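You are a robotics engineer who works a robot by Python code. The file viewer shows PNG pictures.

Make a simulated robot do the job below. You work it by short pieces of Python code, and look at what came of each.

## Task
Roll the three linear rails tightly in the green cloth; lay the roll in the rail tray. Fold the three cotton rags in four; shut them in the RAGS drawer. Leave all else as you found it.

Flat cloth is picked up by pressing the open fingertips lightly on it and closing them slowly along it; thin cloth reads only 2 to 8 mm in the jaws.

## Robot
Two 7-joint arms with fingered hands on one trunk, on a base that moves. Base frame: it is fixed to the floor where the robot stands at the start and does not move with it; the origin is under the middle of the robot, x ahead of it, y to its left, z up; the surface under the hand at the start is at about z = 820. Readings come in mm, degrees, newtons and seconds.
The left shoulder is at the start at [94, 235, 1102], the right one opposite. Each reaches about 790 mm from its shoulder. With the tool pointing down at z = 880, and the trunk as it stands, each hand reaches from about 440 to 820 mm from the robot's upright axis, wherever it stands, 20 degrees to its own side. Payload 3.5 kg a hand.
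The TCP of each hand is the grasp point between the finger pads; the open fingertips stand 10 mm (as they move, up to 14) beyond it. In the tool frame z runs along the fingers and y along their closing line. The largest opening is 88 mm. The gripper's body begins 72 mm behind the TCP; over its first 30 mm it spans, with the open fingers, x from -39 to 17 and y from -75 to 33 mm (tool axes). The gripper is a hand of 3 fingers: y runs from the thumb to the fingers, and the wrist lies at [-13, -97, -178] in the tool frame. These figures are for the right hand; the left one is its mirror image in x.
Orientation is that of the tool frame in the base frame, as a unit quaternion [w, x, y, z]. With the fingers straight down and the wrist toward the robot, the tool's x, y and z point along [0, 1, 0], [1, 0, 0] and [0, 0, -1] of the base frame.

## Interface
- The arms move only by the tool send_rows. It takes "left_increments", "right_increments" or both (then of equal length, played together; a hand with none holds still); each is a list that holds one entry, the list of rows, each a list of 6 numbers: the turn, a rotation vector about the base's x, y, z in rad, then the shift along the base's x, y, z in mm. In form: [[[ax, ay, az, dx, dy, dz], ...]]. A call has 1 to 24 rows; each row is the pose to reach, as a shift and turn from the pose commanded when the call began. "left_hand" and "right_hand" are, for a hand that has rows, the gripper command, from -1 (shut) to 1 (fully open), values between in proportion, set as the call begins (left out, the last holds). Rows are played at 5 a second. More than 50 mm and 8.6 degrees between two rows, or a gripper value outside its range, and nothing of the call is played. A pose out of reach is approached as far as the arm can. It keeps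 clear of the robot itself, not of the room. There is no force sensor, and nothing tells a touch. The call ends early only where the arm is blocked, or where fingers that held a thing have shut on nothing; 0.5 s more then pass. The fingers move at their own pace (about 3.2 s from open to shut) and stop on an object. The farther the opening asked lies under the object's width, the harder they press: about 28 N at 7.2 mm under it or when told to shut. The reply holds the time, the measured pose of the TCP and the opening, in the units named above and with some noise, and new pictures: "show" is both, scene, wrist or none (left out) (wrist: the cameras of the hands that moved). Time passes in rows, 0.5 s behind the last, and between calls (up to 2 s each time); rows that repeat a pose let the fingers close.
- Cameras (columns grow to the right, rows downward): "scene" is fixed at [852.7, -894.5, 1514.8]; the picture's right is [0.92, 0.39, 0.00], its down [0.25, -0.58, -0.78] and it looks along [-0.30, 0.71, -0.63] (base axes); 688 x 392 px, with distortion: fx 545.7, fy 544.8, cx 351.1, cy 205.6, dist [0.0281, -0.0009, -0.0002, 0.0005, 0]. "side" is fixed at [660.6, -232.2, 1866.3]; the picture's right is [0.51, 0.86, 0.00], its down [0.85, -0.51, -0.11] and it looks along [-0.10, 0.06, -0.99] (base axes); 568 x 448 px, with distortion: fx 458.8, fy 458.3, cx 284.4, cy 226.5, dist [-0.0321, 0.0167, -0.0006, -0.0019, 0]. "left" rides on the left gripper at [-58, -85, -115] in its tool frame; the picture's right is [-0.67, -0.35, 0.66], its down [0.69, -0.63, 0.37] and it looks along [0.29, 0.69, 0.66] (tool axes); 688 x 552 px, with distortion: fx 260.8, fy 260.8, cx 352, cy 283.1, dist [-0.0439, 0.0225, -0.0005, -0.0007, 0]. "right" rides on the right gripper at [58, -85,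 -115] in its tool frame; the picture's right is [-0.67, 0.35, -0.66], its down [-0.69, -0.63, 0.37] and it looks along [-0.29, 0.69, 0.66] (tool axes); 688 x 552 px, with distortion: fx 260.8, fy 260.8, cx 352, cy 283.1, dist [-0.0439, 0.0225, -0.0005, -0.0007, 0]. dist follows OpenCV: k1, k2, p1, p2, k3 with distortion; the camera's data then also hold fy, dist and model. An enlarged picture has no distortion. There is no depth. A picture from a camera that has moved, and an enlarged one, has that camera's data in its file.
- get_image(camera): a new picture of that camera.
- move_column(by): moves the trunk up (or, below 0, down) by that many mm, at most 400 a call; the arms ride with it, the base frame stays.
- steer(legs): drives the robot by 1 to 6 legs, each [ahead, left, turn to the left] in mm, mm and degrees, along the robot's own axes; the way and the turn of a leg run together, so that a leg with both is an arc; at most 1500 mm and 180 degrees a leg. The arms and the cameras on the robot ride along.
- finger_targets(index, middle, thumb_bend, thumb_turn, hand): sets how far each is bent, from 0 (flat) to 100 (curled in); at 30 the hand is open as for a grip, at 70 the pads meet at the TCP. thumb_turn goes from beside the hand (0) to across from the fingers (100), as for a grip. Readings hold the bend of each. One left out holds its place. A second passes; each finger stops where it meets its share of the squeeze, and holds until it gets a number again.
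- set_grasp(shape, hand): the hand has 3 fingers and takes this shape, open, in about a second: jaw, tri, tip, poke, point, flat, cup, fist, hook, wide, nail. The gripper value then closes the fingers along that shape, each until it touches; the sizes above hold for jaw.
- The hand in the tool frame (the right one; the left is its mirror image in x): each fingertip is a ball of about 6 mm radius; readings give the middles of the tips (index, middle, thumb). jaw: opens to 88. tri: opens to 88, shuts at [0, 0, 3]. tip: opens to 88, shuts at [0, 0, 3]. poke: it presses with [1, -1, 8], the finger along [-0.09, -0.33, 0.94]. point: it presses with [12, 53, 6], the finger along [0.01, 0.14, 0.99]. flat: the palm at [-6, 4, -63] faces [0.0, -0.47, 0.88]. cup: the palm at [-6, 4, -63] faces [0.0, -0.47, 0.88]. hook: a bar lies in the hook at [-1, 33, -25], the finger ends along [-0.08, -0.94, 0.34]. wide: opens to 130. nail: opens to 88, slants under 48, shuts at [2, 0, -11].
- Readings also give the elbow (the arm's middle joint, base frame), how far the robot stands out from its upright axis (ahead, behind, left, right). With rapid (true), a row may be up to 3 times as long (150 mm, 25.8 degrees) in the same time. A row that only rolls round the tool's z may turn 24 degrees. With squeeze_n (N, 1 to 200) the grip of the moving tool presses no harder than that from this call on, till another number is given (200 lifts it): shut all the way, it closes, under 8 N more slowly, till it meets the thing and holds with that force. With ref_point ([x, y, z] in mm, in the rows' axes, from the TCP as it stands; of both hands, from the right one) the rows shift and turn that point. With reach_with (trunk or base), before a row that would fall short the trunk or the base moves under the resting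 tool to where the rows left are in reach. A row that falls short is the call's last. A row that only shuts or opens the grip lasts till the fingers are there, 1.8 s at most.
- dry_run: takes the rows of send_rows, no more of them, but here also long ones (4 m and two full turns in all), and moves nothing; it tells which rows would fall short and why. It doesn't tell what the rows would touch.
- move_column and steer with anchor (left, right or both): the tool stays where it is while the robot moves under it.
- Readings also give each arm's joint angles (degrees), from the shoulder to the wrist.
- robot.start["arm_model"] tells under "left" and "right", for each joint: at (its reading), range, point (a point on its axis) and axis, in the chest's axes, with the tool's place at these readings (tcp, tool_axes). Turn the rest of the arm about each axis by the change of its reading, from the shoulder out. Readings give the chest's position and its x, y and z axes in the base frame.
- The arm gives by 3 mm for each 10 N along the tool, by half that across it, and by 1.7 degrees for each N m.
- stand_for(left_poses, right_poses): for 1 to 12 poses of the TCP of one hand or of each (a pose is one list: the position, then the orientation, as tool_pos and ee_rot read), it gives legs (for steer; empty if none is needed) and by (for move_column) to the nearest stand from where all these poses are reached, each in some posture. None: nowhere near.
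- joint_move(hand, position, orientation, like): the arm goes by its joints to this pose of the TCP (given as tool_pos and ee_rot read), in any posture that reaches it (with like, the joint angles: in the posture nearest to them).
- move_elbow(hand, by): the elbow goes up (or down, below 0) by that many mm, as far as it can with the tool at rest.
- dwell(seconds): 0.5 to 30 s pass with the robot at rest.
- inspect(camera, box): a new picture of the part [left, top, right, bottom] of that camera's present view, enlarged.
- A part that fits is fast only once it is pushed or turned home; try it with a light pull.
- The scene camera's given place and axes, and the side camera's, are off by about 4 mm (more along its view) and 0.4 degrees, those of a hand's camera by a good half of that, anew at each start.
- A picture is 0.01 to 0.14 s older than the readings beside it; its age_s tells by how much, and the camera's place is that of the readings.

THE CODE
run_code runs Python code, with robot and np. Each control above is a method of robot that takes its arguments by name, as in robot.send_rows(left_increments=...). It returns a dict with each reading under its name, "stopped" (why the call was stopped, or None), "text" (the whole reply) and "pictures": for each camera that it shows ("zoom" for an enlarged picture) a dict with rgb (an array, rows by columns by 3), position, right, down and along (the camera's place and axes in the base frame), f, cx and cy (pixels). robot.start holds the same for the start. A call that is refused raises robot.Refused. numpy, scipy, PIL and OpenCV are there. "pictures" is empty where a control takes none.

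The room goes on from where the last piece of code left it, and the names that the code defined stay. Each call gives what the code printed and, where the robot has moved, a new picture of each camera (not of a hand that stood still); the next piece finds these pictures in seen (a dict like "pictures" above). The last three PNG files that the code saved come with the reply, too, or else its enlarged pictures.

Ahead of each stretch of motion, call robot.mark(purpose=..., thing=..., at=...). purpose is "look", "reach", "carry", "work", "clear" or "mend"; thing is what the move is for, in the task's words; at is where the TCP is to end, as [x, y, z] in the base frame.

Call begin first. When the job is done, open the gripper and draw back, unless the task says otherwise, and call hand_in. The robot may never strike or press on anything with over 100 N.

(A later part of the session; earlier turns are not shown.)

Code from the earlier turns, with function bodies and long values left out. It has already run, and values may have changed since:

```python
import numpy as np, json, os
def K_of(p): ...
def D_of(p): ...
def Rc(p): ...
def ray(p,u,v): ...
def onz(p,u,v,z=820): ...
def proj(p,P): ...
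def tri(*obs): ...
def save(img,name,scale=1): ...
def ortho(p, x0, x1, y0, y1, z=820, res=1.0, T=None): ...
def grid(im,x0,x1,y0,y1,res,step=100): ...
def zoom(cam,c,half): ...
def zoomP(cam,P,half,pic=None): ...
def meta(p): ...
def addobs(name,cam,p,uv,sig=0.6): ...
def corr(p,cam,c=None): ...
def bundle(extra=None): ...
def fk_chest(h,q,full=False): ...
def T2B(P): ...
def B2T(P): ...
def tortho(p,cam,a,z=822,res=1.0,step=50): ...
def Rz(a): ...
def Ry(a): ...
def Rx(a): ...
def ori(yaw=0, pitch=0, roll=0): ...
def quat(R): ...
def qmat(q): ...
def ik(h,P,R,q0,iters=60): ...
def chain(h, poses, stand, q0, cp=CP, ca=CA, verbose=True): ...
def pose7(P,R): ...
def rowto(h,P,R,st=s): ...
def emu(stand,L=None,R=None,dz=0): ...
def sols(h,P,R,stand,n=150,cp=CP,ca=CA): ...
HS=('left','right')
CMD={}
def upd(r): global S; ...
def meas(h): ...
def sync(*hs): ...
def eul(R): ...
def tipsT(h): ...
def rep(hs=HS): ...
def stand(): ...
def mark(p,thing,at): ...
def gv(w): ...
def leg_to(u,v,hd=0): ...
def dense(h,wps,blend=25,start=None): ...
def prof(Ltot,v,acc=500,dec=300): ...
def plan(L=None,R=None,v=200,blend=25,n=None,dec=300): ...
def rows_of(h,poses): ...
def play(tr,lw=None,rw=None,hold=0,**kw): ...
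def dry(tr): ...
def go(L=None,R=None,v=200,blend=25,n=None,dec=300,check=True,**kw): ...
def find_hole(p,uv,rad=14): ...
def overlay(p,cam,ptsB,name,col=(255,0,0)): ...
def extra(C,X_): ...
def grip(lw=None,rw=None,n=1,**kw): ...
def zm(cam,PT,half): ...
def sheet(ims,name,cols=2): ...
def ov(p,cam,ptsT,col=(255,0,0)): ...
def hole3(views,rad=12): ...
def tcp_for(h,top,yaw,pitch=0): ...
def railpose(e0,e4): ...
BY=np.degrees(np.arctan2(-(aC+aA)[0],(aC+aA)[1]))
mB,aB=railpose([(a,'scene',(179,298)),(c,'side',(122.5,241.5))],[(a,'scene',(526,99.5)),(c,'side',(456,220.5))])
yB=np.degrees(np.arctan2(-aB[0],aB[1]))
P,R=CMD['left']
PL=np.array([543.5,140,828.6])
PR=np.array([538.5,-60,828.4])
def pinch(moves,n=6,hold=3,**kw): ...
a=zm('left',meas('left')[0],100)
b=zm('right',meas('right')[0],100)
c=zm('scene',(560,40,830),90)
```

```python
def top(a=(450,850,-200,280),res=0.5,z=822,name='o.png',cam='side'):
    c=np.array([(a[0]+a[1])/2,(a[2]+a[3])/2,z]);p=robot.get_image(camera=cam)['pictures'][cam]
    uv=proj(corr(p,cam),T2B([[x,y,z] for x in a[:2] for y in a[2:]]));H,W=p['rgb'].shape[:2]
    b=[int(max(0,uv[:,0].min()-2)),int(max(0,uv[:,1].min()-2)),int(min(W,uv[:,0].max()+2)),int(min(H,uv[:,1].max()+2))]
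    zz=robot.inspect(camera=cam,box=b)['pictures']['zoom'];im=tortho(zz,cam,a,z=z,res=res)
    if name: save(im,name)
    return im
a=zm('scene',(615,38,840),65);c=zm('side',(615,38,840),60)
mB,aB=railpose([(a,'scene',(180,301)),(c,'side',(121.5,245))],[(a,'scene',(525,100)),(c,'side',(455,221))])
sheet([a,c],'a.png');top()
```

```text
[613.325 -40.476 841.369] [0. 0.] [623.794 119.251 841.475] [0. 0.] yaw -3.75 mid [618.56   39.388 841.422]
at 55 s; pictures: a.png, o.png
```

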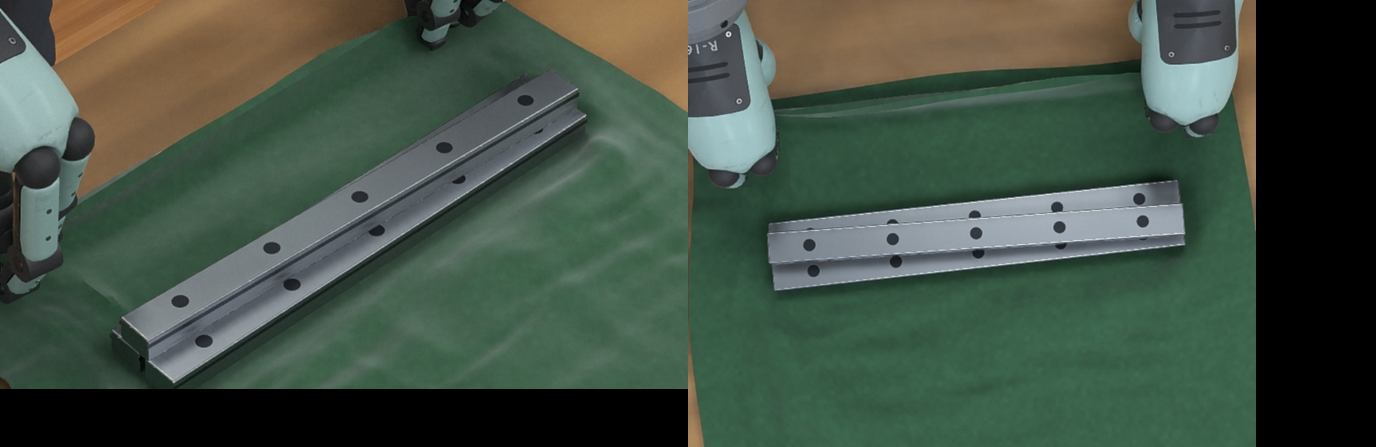

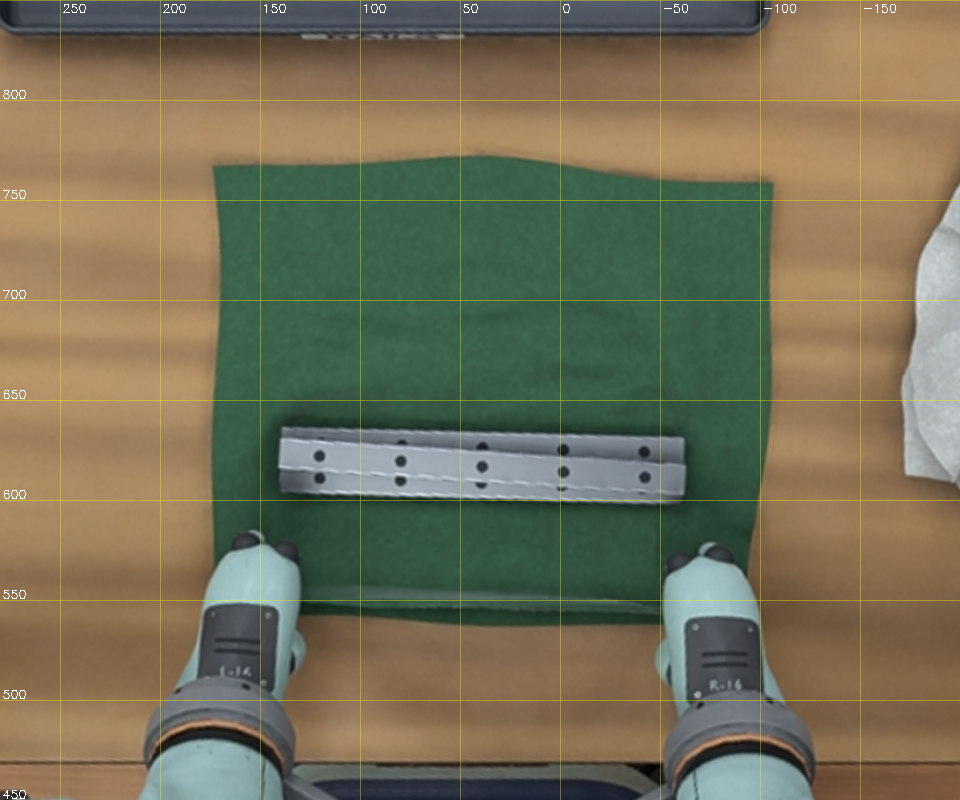

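```python
UC={'left':621.3,'right':615.6};VS={'left':140,'right':-60}
def path2(pts,dv=0,yaw=-1):
    return {h:[((UC[h]+p[0],VS[h]+(dv if h=='left' else -dv),p[1]),ori(yaw,p[2])) for p in pts] for h in HS}
w=path2([(-59,849,0),(-41,867,6),(-15,872,14),(6,864,22),(19,853,28),(23,845,30)])
mark('work','green cloth over the rails',w['left'][-1][0])
r=go(L=w['left'],R=w['right'],v=75,blend=12,dec=100)
def views(PT,hs=(90,80,140,140)):
    a=zm('scene',PT,hs[0]);c=zm('side',PT,hs[1]);b=zm('left',meas('left')[0],hs[2]);d=zm('right',meas('right')[0],hs[3])
    sheet([a,c,b,d],'a.png');return a,c,b,d
_=views((620,40,835))
```

```text
dry(15 rows): every row is in reach
left joints allow a turn about the tool's z of: [100.0, -80.0]
right joints allow a turn about the tool's z of: [80.0, -110.0]
L t=58.1 [644.1 141.  845.5] ypr [-0.9 30.3 -0. ] dev [-0.2  1.   0.5] w 0.0 bend [69.0, 72.0, 70.0, 100.0] q [  75   35  -50   83  104 -120   95]
R t=58.1 [638.6 -60.1 845.4] ypr [-1.  30.3 -0.1] dev [ 0.  -0.1  0.4] w 0.0 bend [71.0, 71.0, 70.0, 100.0] q [  74   40  -51   87  106 -118   96]
at 58 s; pictures: scene, right, left, side, a.png
```

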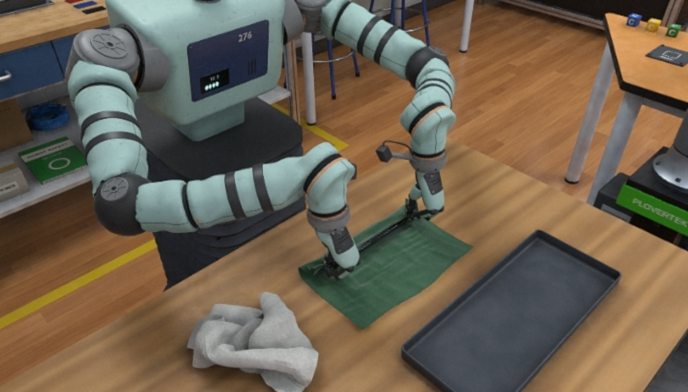

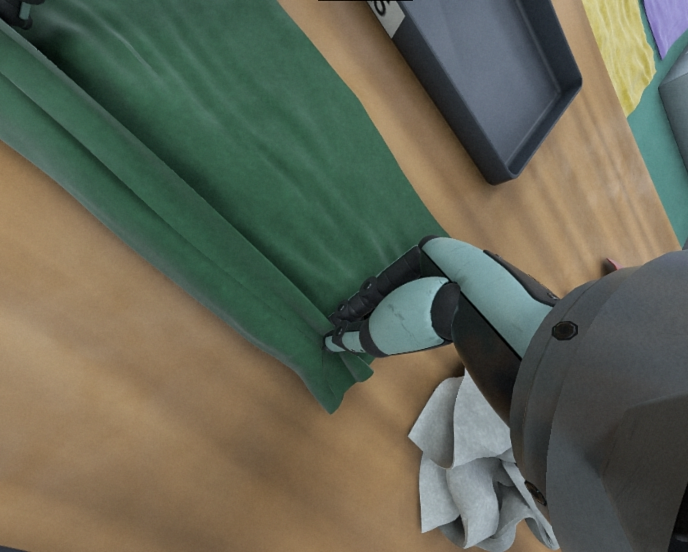

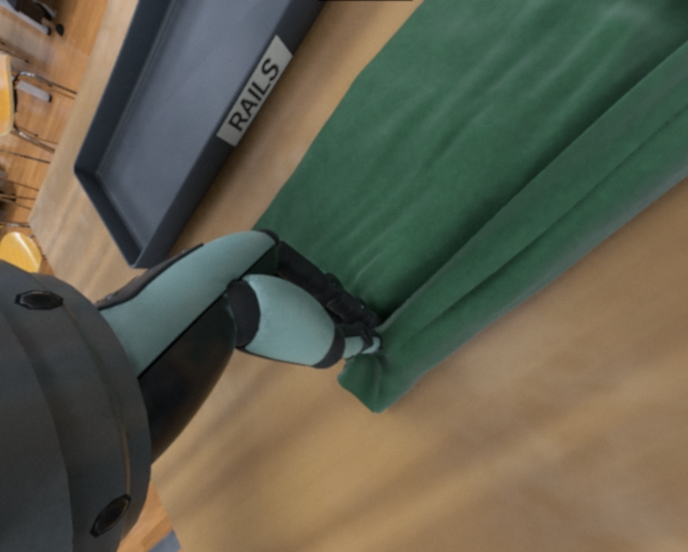

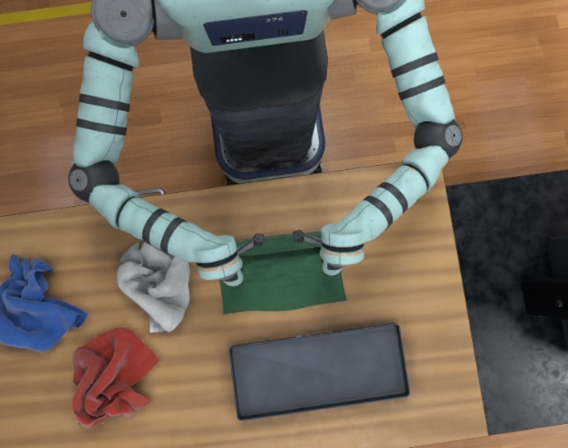

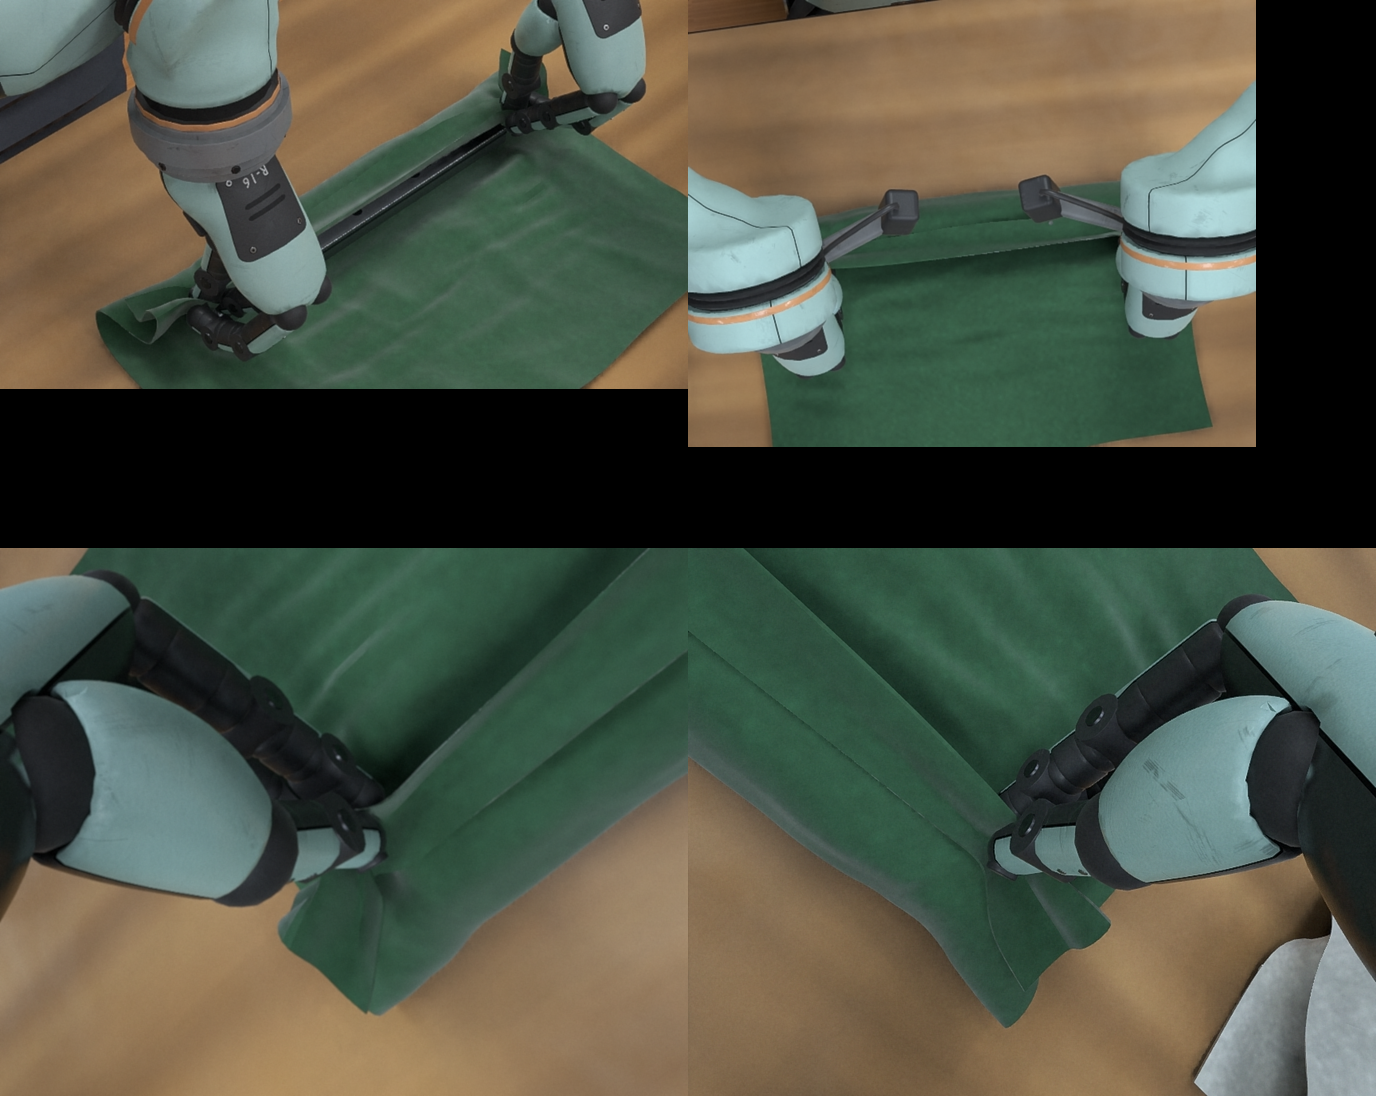

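```python
w=path2([(31,843,24),(40,838,14)])
mark('work','green cloth over the rails',w['left'][-1][0])
r=go(L=w['left'],R=w['right'],v=100,blend=6,n=6,lw=26,rw=26)
for h in HS: print(tipsT(h))
_=views((620,40,835))
```

```text
dry(6 rows): every row is in reach
left joints allow a turn about the tool's z of: [120.0, -90.0]
right joints allow a turn about the tool's z of: [90.0, -130.0]
L t=59.7 [661.2 141.7 838. ] ypr [-1.  14.2  0.1] dev [-0.1  1.7  0. ] w 25.5 bend [58.0, 58.0, 59.0, 100.0] q [  70   37  -49   94   84 -111   95]
R t=59.7 [655.8 -60.4 837.9] ypr [-1.  14.1  0.2] dev [ 0.2 -0.4 -0.1] w 26.9 bend [58.0, 58.0, 57.0, 100.0] q [  69   42  -50   98   85 -110   96]
[[679.102 136.648 830.858]
 [679.37  150.745 830.557]
 [640.942 141.802 840.341]]
[[673.271 -55.805 830.239]
 [673.943 -69.917 829.763]
 [634.987 -60.162 841.506]]
at 60 s; pictures: scene, right, left, side, a.png
```

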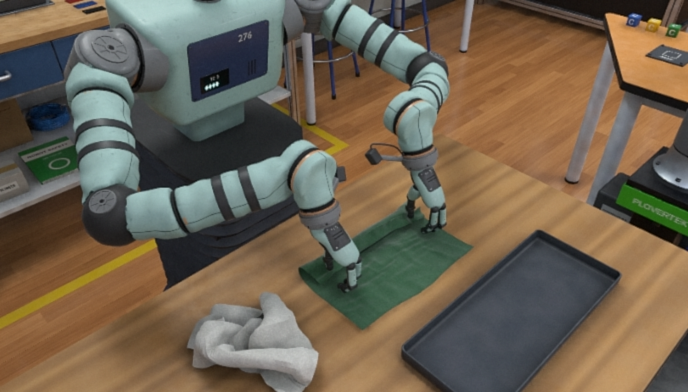

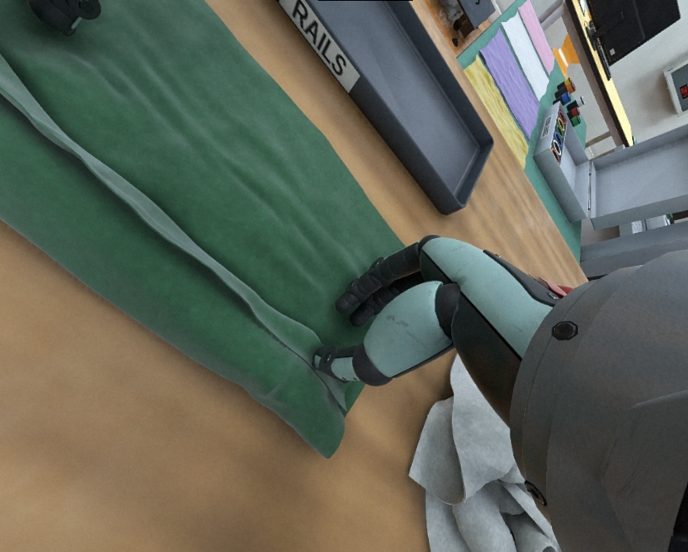

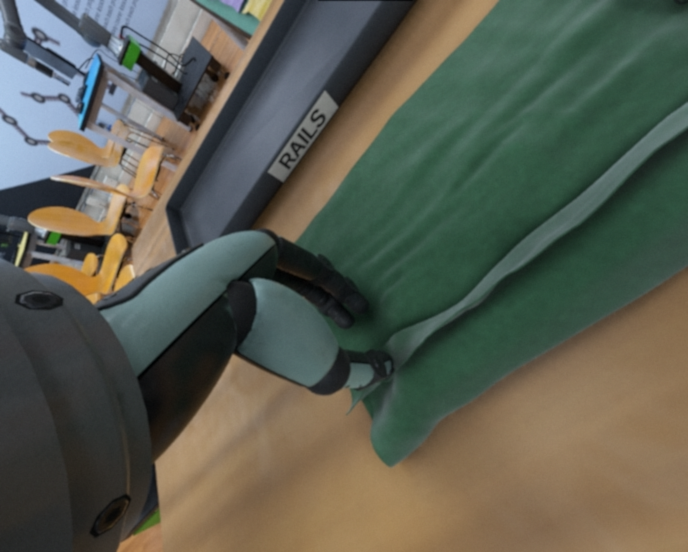

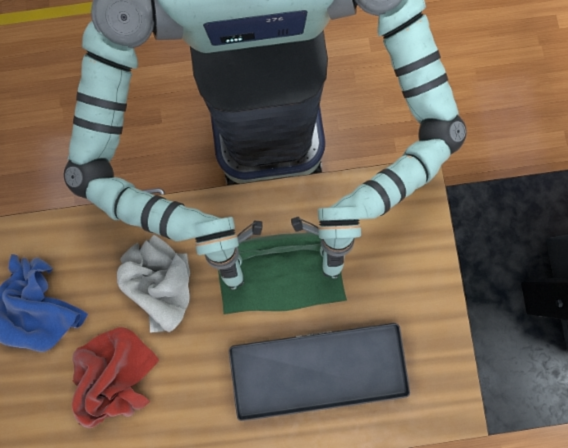

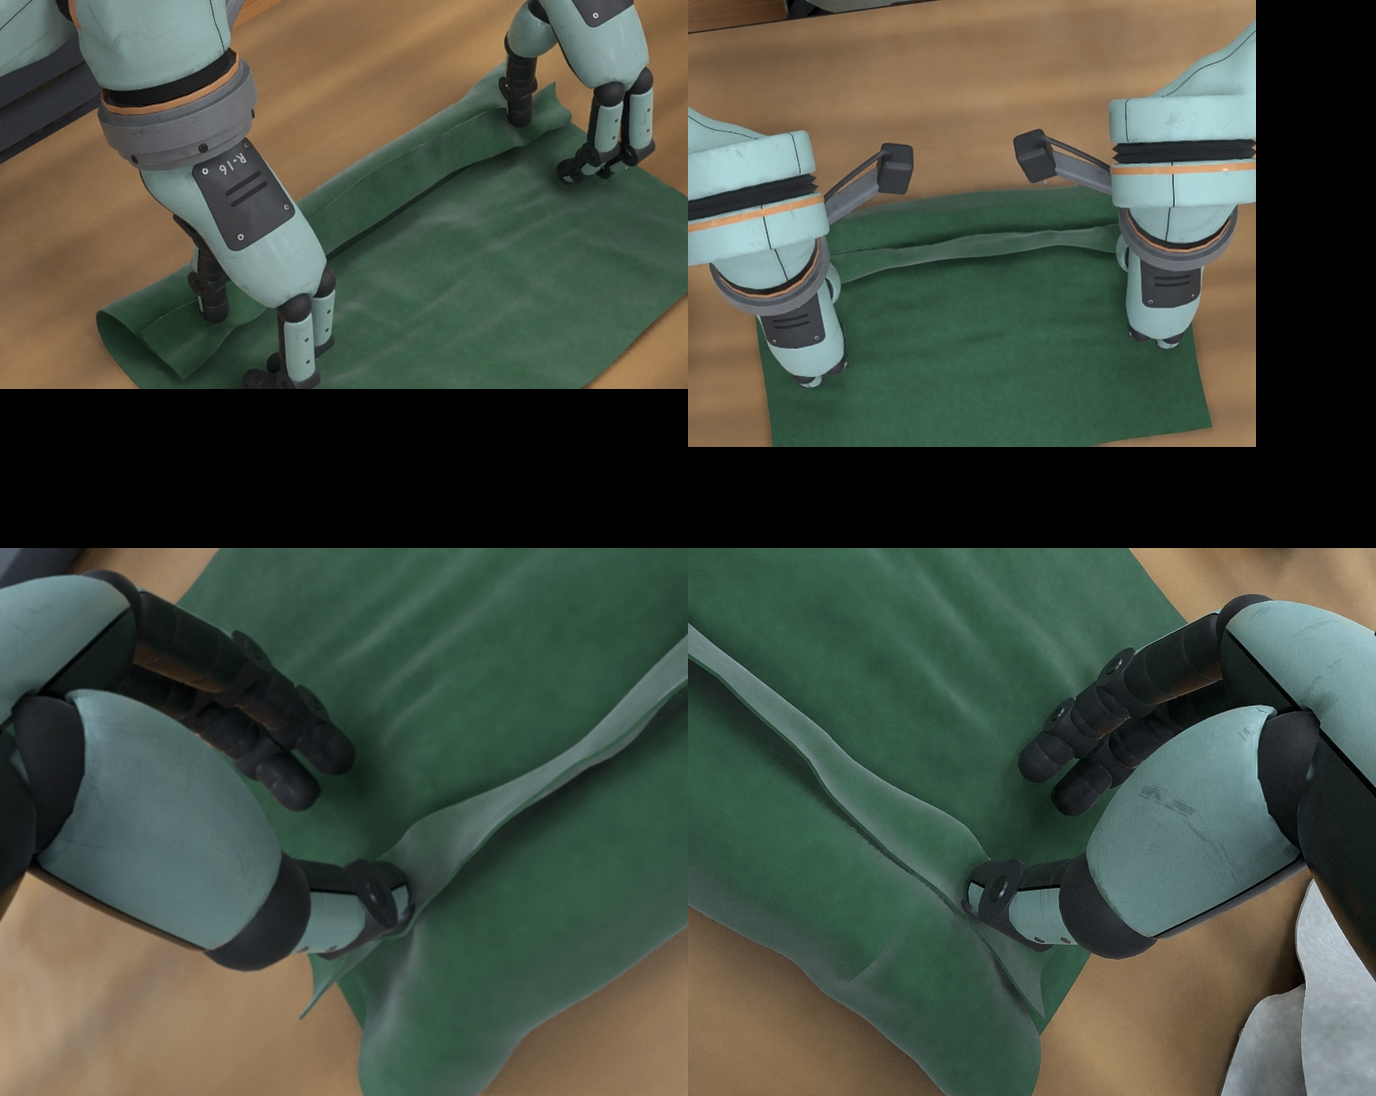

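```python
w=path2([(47,834.5,5),(64,833.5,0),(85,848,0)])
mark('work','green cloth over the rails',w['left'][-1][0])
r=go(L=w['left'],R=w['right'],v=70,blend=6)
_=views((640,40,835),(90,80,200,200))
```

```text
dry(9 rows): every row is in reach
left joints allow a turn about the tool's z of: [120.0, -60.0]
right joints allow a turn about the tool's z of: [50.0, -130.0]
L t=62.5 [706.5 140.8 847.8] ypr [-1.   0.2  0.1] dev [ 0.2  0.8 -0.2] w 25.5 bend [58.0, 58.0, 59.0, 100.0] q [  69   36  -49   94   65 -100   90]
R t=62.5 [701.1 -60.4 847.4] ypr [-1.   0.3  0.2] dev [ 0.5 -0.4 -0.6] w 26.2 bend [58.0, 58.0, 58.0, 100.0] q [  67   41  -49   98   67 -100   92]
at 63 s; pictures: scene, right, left, side, a.png
```

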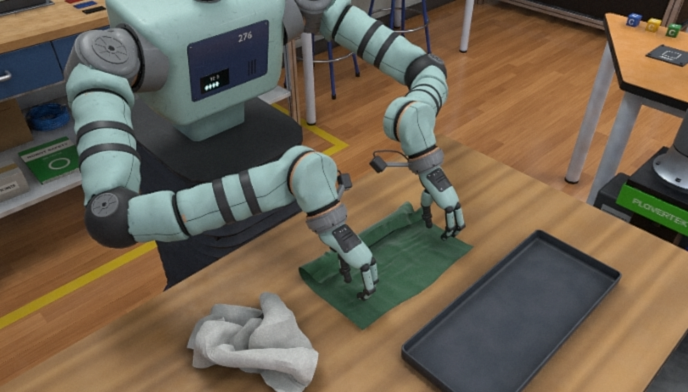

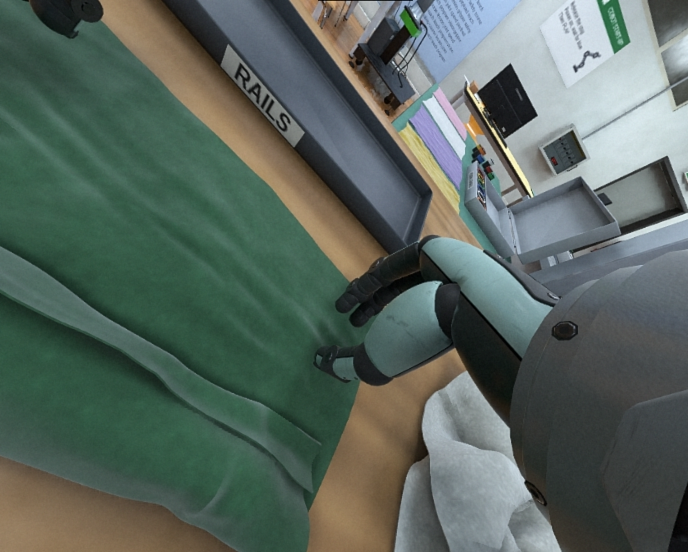

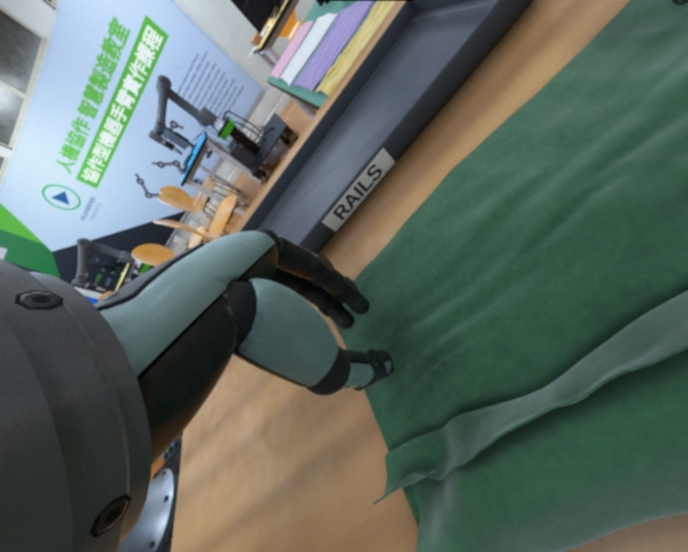

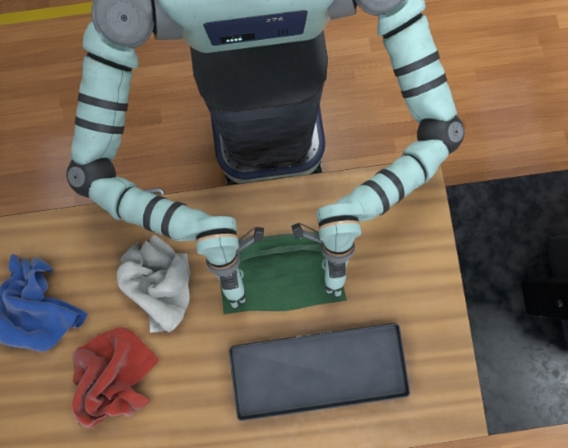

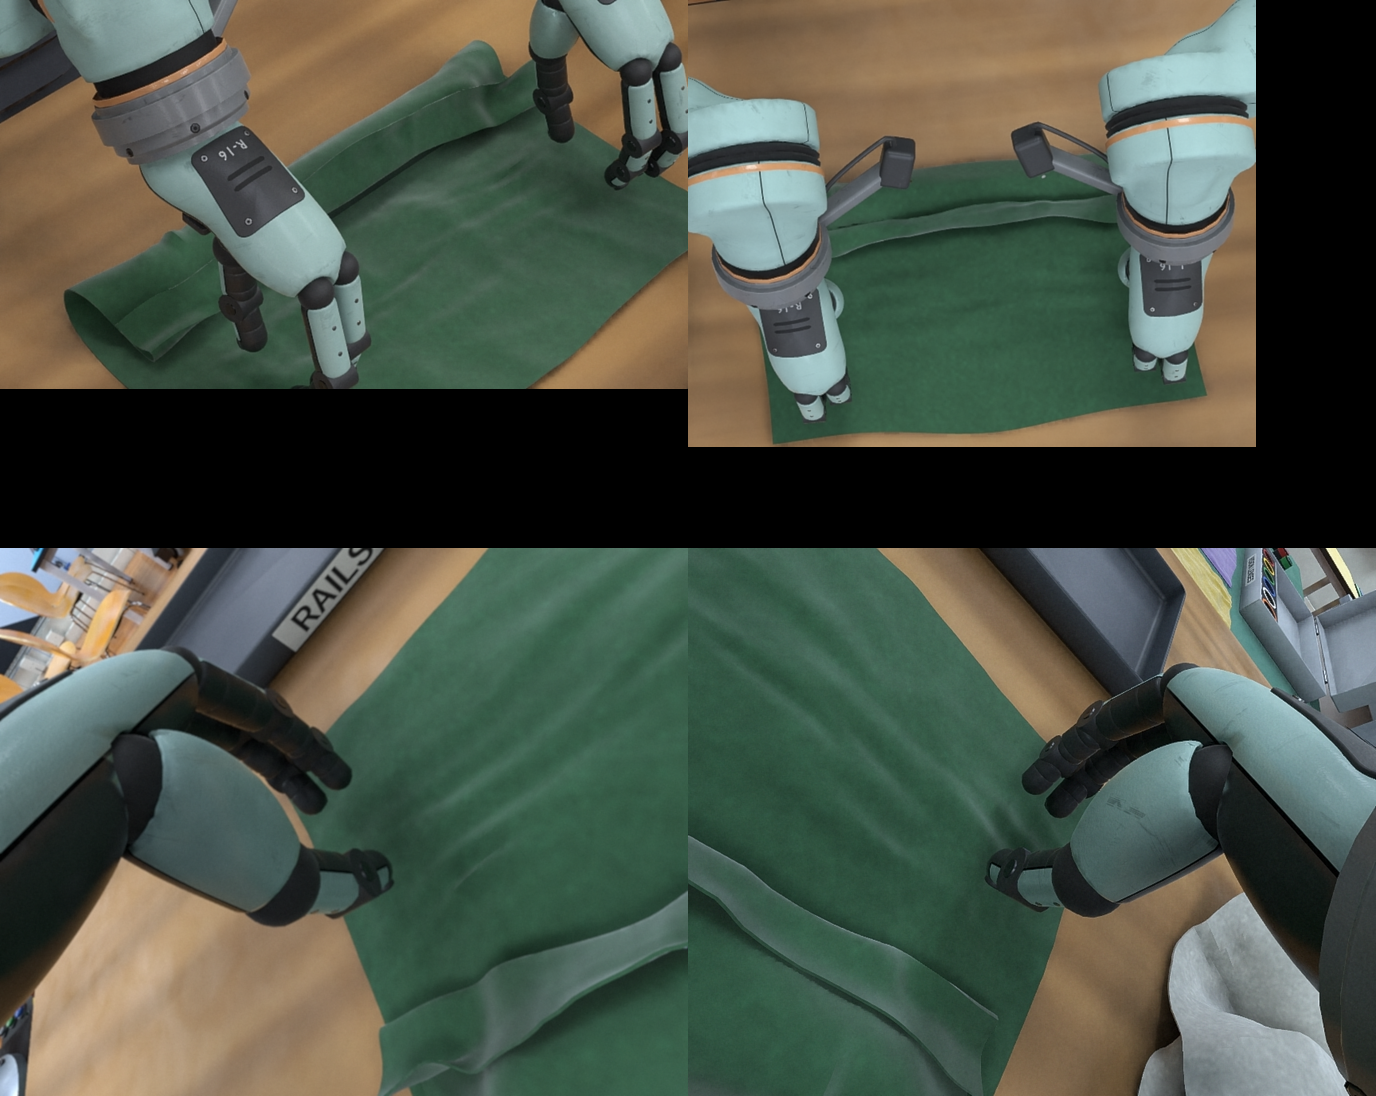

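```python
mark('reach','far edge of the green cloth',(745,140,829.2))
PL=np.array([744.5,139,829.0]);PR=np.array([736.5,-60,829.0])
r=go(L=[(PL+[-6,0,14],ori(-1)),(PL,ori(-1))],R=[(PR+[-6,0,14],ori(-1)),(PR,ori(-1))],v=90,blend=10,dec=130)
for h in HS: print(tipsT(h))
_=views((700,40,835),(90,80,100,100))
```

```text
dry(5 rows): every row is in reach
left joints allow a turn about the tool's z of: [90.0, -80.0]
right joints allow a turn about the tool's z of: [90.0, -100.0]
L t=63.8 [743.7 139.3 830.8] ypr [-1.   0.1  0.2] dev [-0.8  0.3  1.8] w 25.5 bend [59.0, 59.0, 59.0, 100.0] q [ 71  32 -50  82  61 -92  82]
R t=63.8 [736.5 -60.7 830.9] ypr [-1.   0.2  0.1] dev [ 0.  -0.7  1.9] w 25.9 bend [59.0, 58.0, 58.0, 100.0] q [ 69  37 -50  86  63 -92  84]
[[762.828 134.324 828.238]
 [763.169 148.421 827.993]
 [723.511 139.498 828.145]]
[[754.495 -56.407 828.05 ]
 [756.042 -70.236 827.414]
 [717.32  -60.434 829.264]]
at 64 s; pictures: scene, right, left, side, a.png
```

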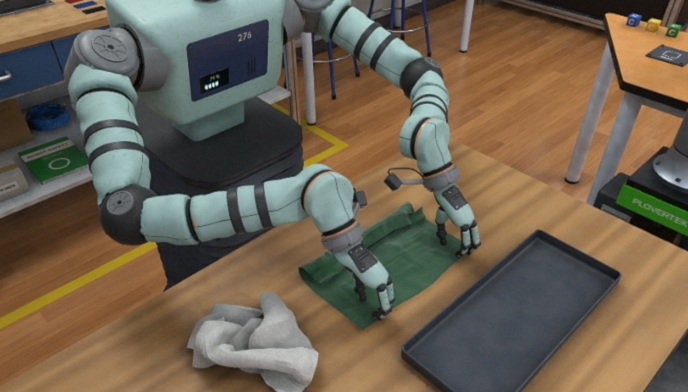

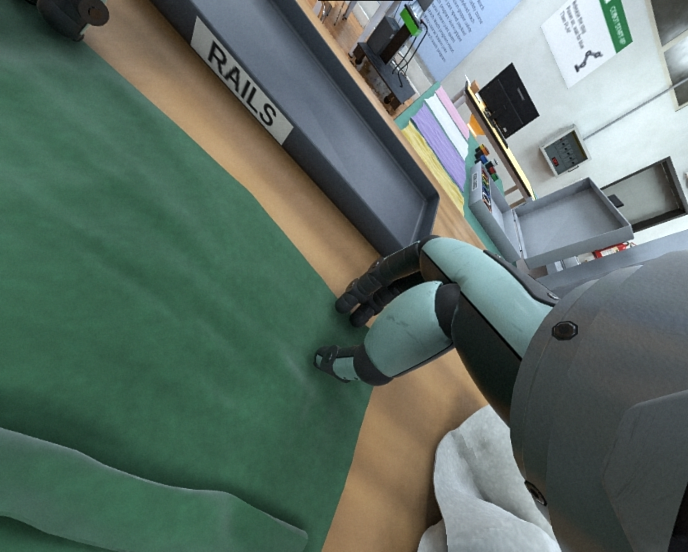

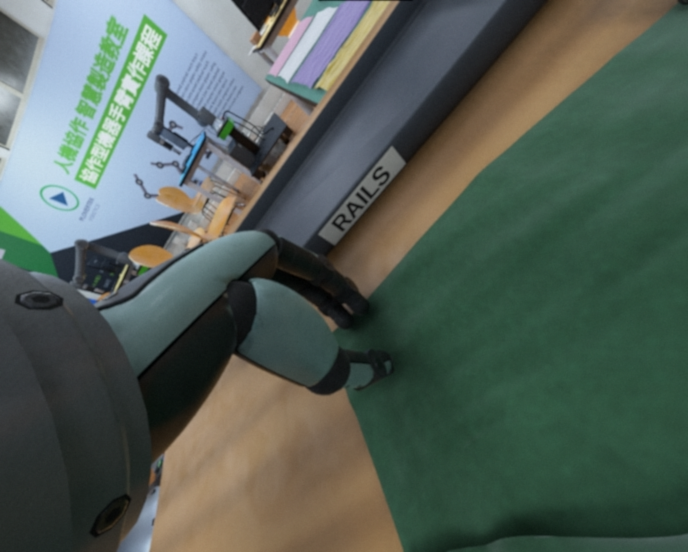

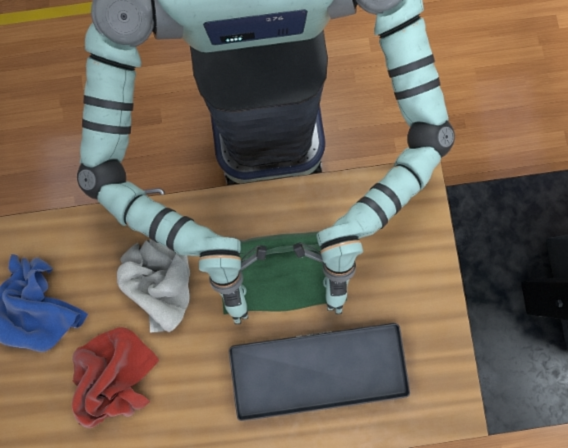

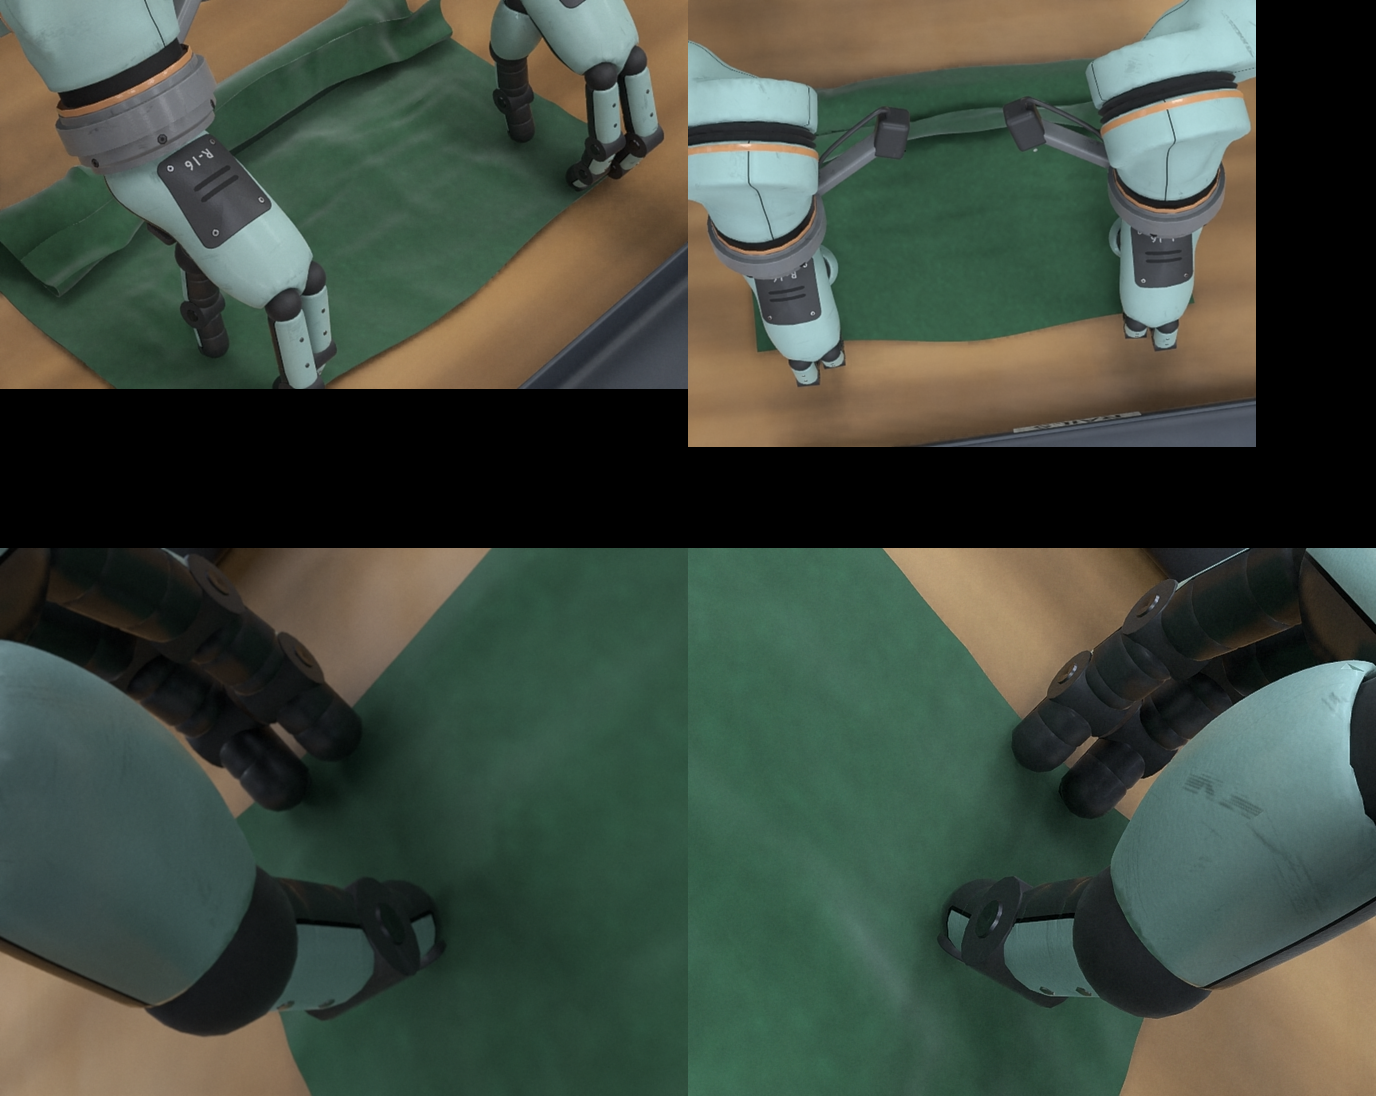

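```python
mark('work','green cloth',(732,139,829))
tr={h:[(CMD[h][0]+np.array([-12,0,0.])*k/5,ori(-1,-1.5*min(1,k/2))) for k in range(1,6)] for h in HS}
r=play(tr,lw=0,rw=0,hold=3)
for h in HS: print(tipsT(h))
_=views((700,40,835),(110,80,100,100))
```

```text
left joints allow a turn about the tool's z of: [100.0, -90.0]
right joints allow a turn about the tool's z of: [100.0, -110.0]
L t=65.8 [732.  138.6 830.9] ypr [-1.  -1.3 -0.1] dev [-0.5 -0.4  1.9] w 0.0 bend [69.0, 72.0, 70.0, 100.0] q [ 69  34 -50  86  60 -93  85]
R t=65.8 [724.4 -59.3 830.8] ypr [-1.  -1.2  0.3] dev [-0.1  0.7  1.8] w 0.0 bend [70.0, 72.0, 70.0, 100.0] q [ 67  38 -50  91  61 -93  87]
[[735.174 133.838 827.084]
 [733.503 147.974 828.306]
 [727.773 139.975 827.502]]
[[725.067 -54.486 827.839]
 [722.914 -69.55  827.513]
 [716.103 -58.631 827.332]]
at 66 s; pictures: scene, right, left, side, a.png
```

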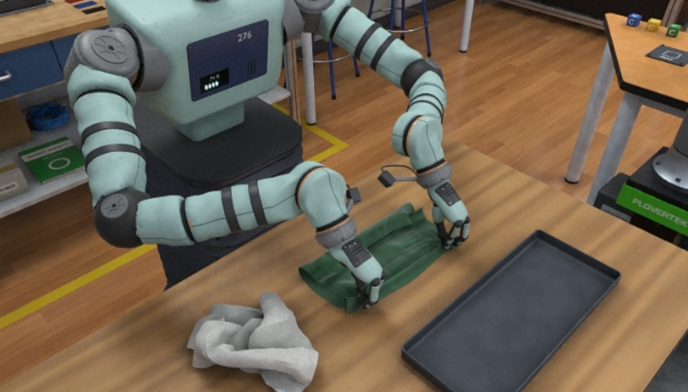

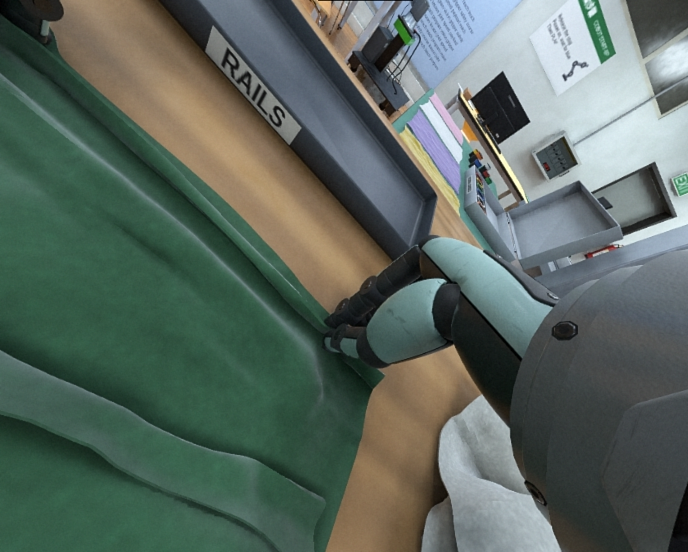

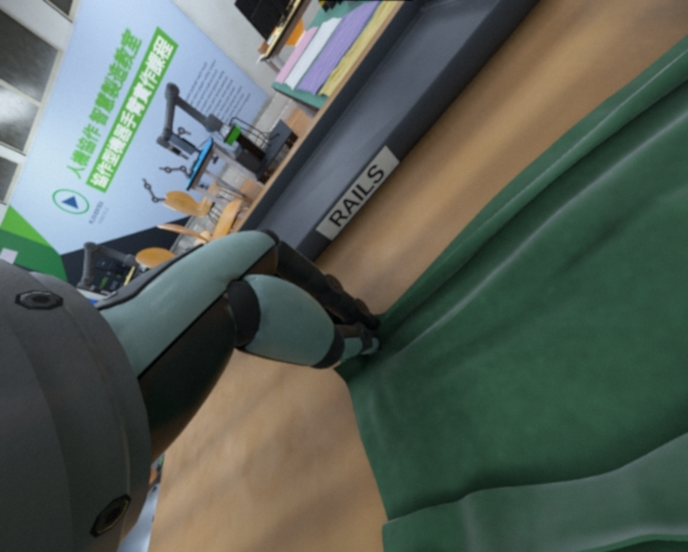

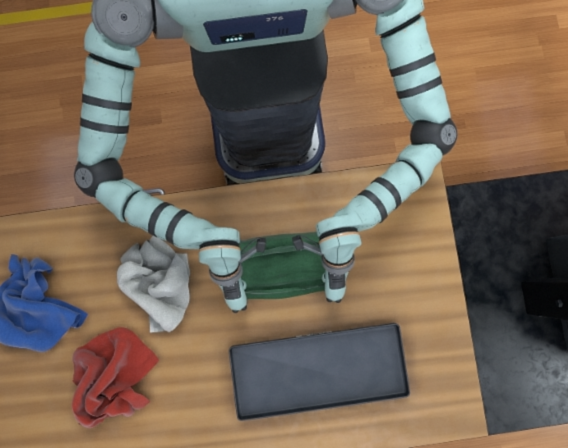

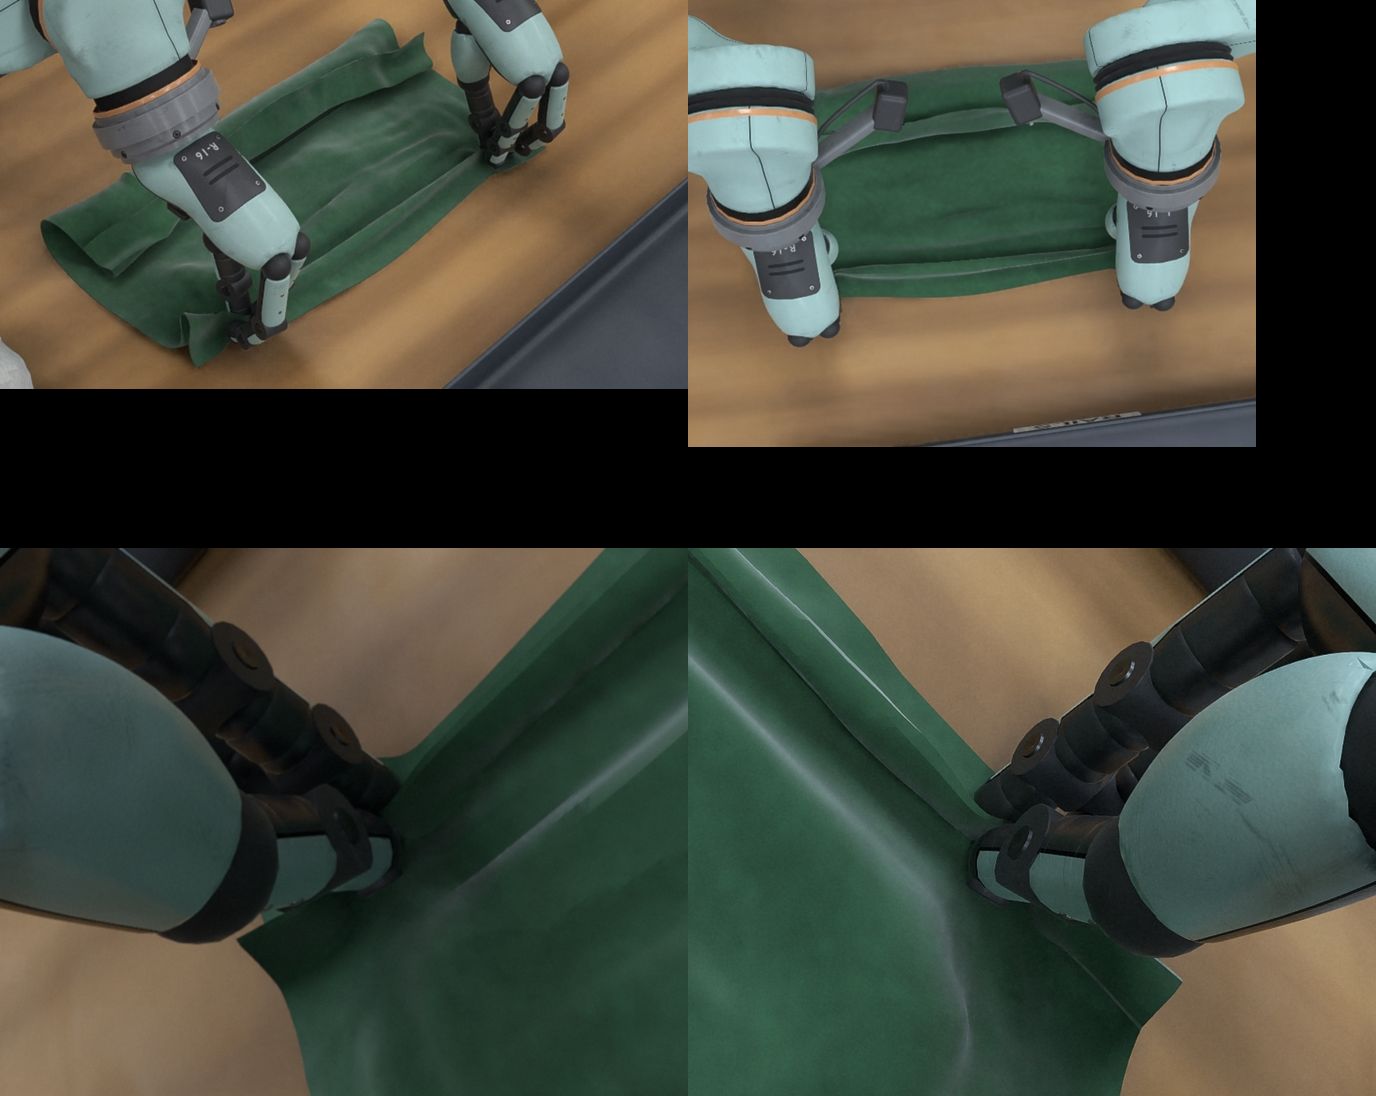

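```python
w=path2([(104,858,-3),(80,891,-8),(45,911,-12),(8,914,-16),(-25,898,-20),(-43,872,-22),(-48,852,-22),(-47,837,-20)],dv=0.5)
mark('work','green cloth round the rails',w['left'][-1][0])
r=go(L=w['left'],R=w['right'],v=95,blend=15,dec=100)
_=views((600,40,835),(100,80,140,140))
```

```text
dry(16 rows): every row is in reach
left joints allow a turn about the tool's z of: [90.0, -70.0]
right joints allow a turn about the tool's z of: [70.0, -90.0]
L t=69.6 [573.8 140.3 836.9] ypr [ -1.1 -19.9  -0. ] dev [-0.5 -0.2 -0.1] w 0.0 bend [69.0, 72.0, 70.0, 100.0] q [  52   42  -59  131   39 -117  117]
R t=69.6 [568.8 -60.  837.2] ypr [ -1.3 -19.9   0.5] dev [0.2 0.5 0.2] w 0.0 bend [71.0, 72.0, 70.0, 100.0] q [  52   47  -60  134   40 -118  121]
at 70 s; pictures: scene, right, left, side, a.png
```

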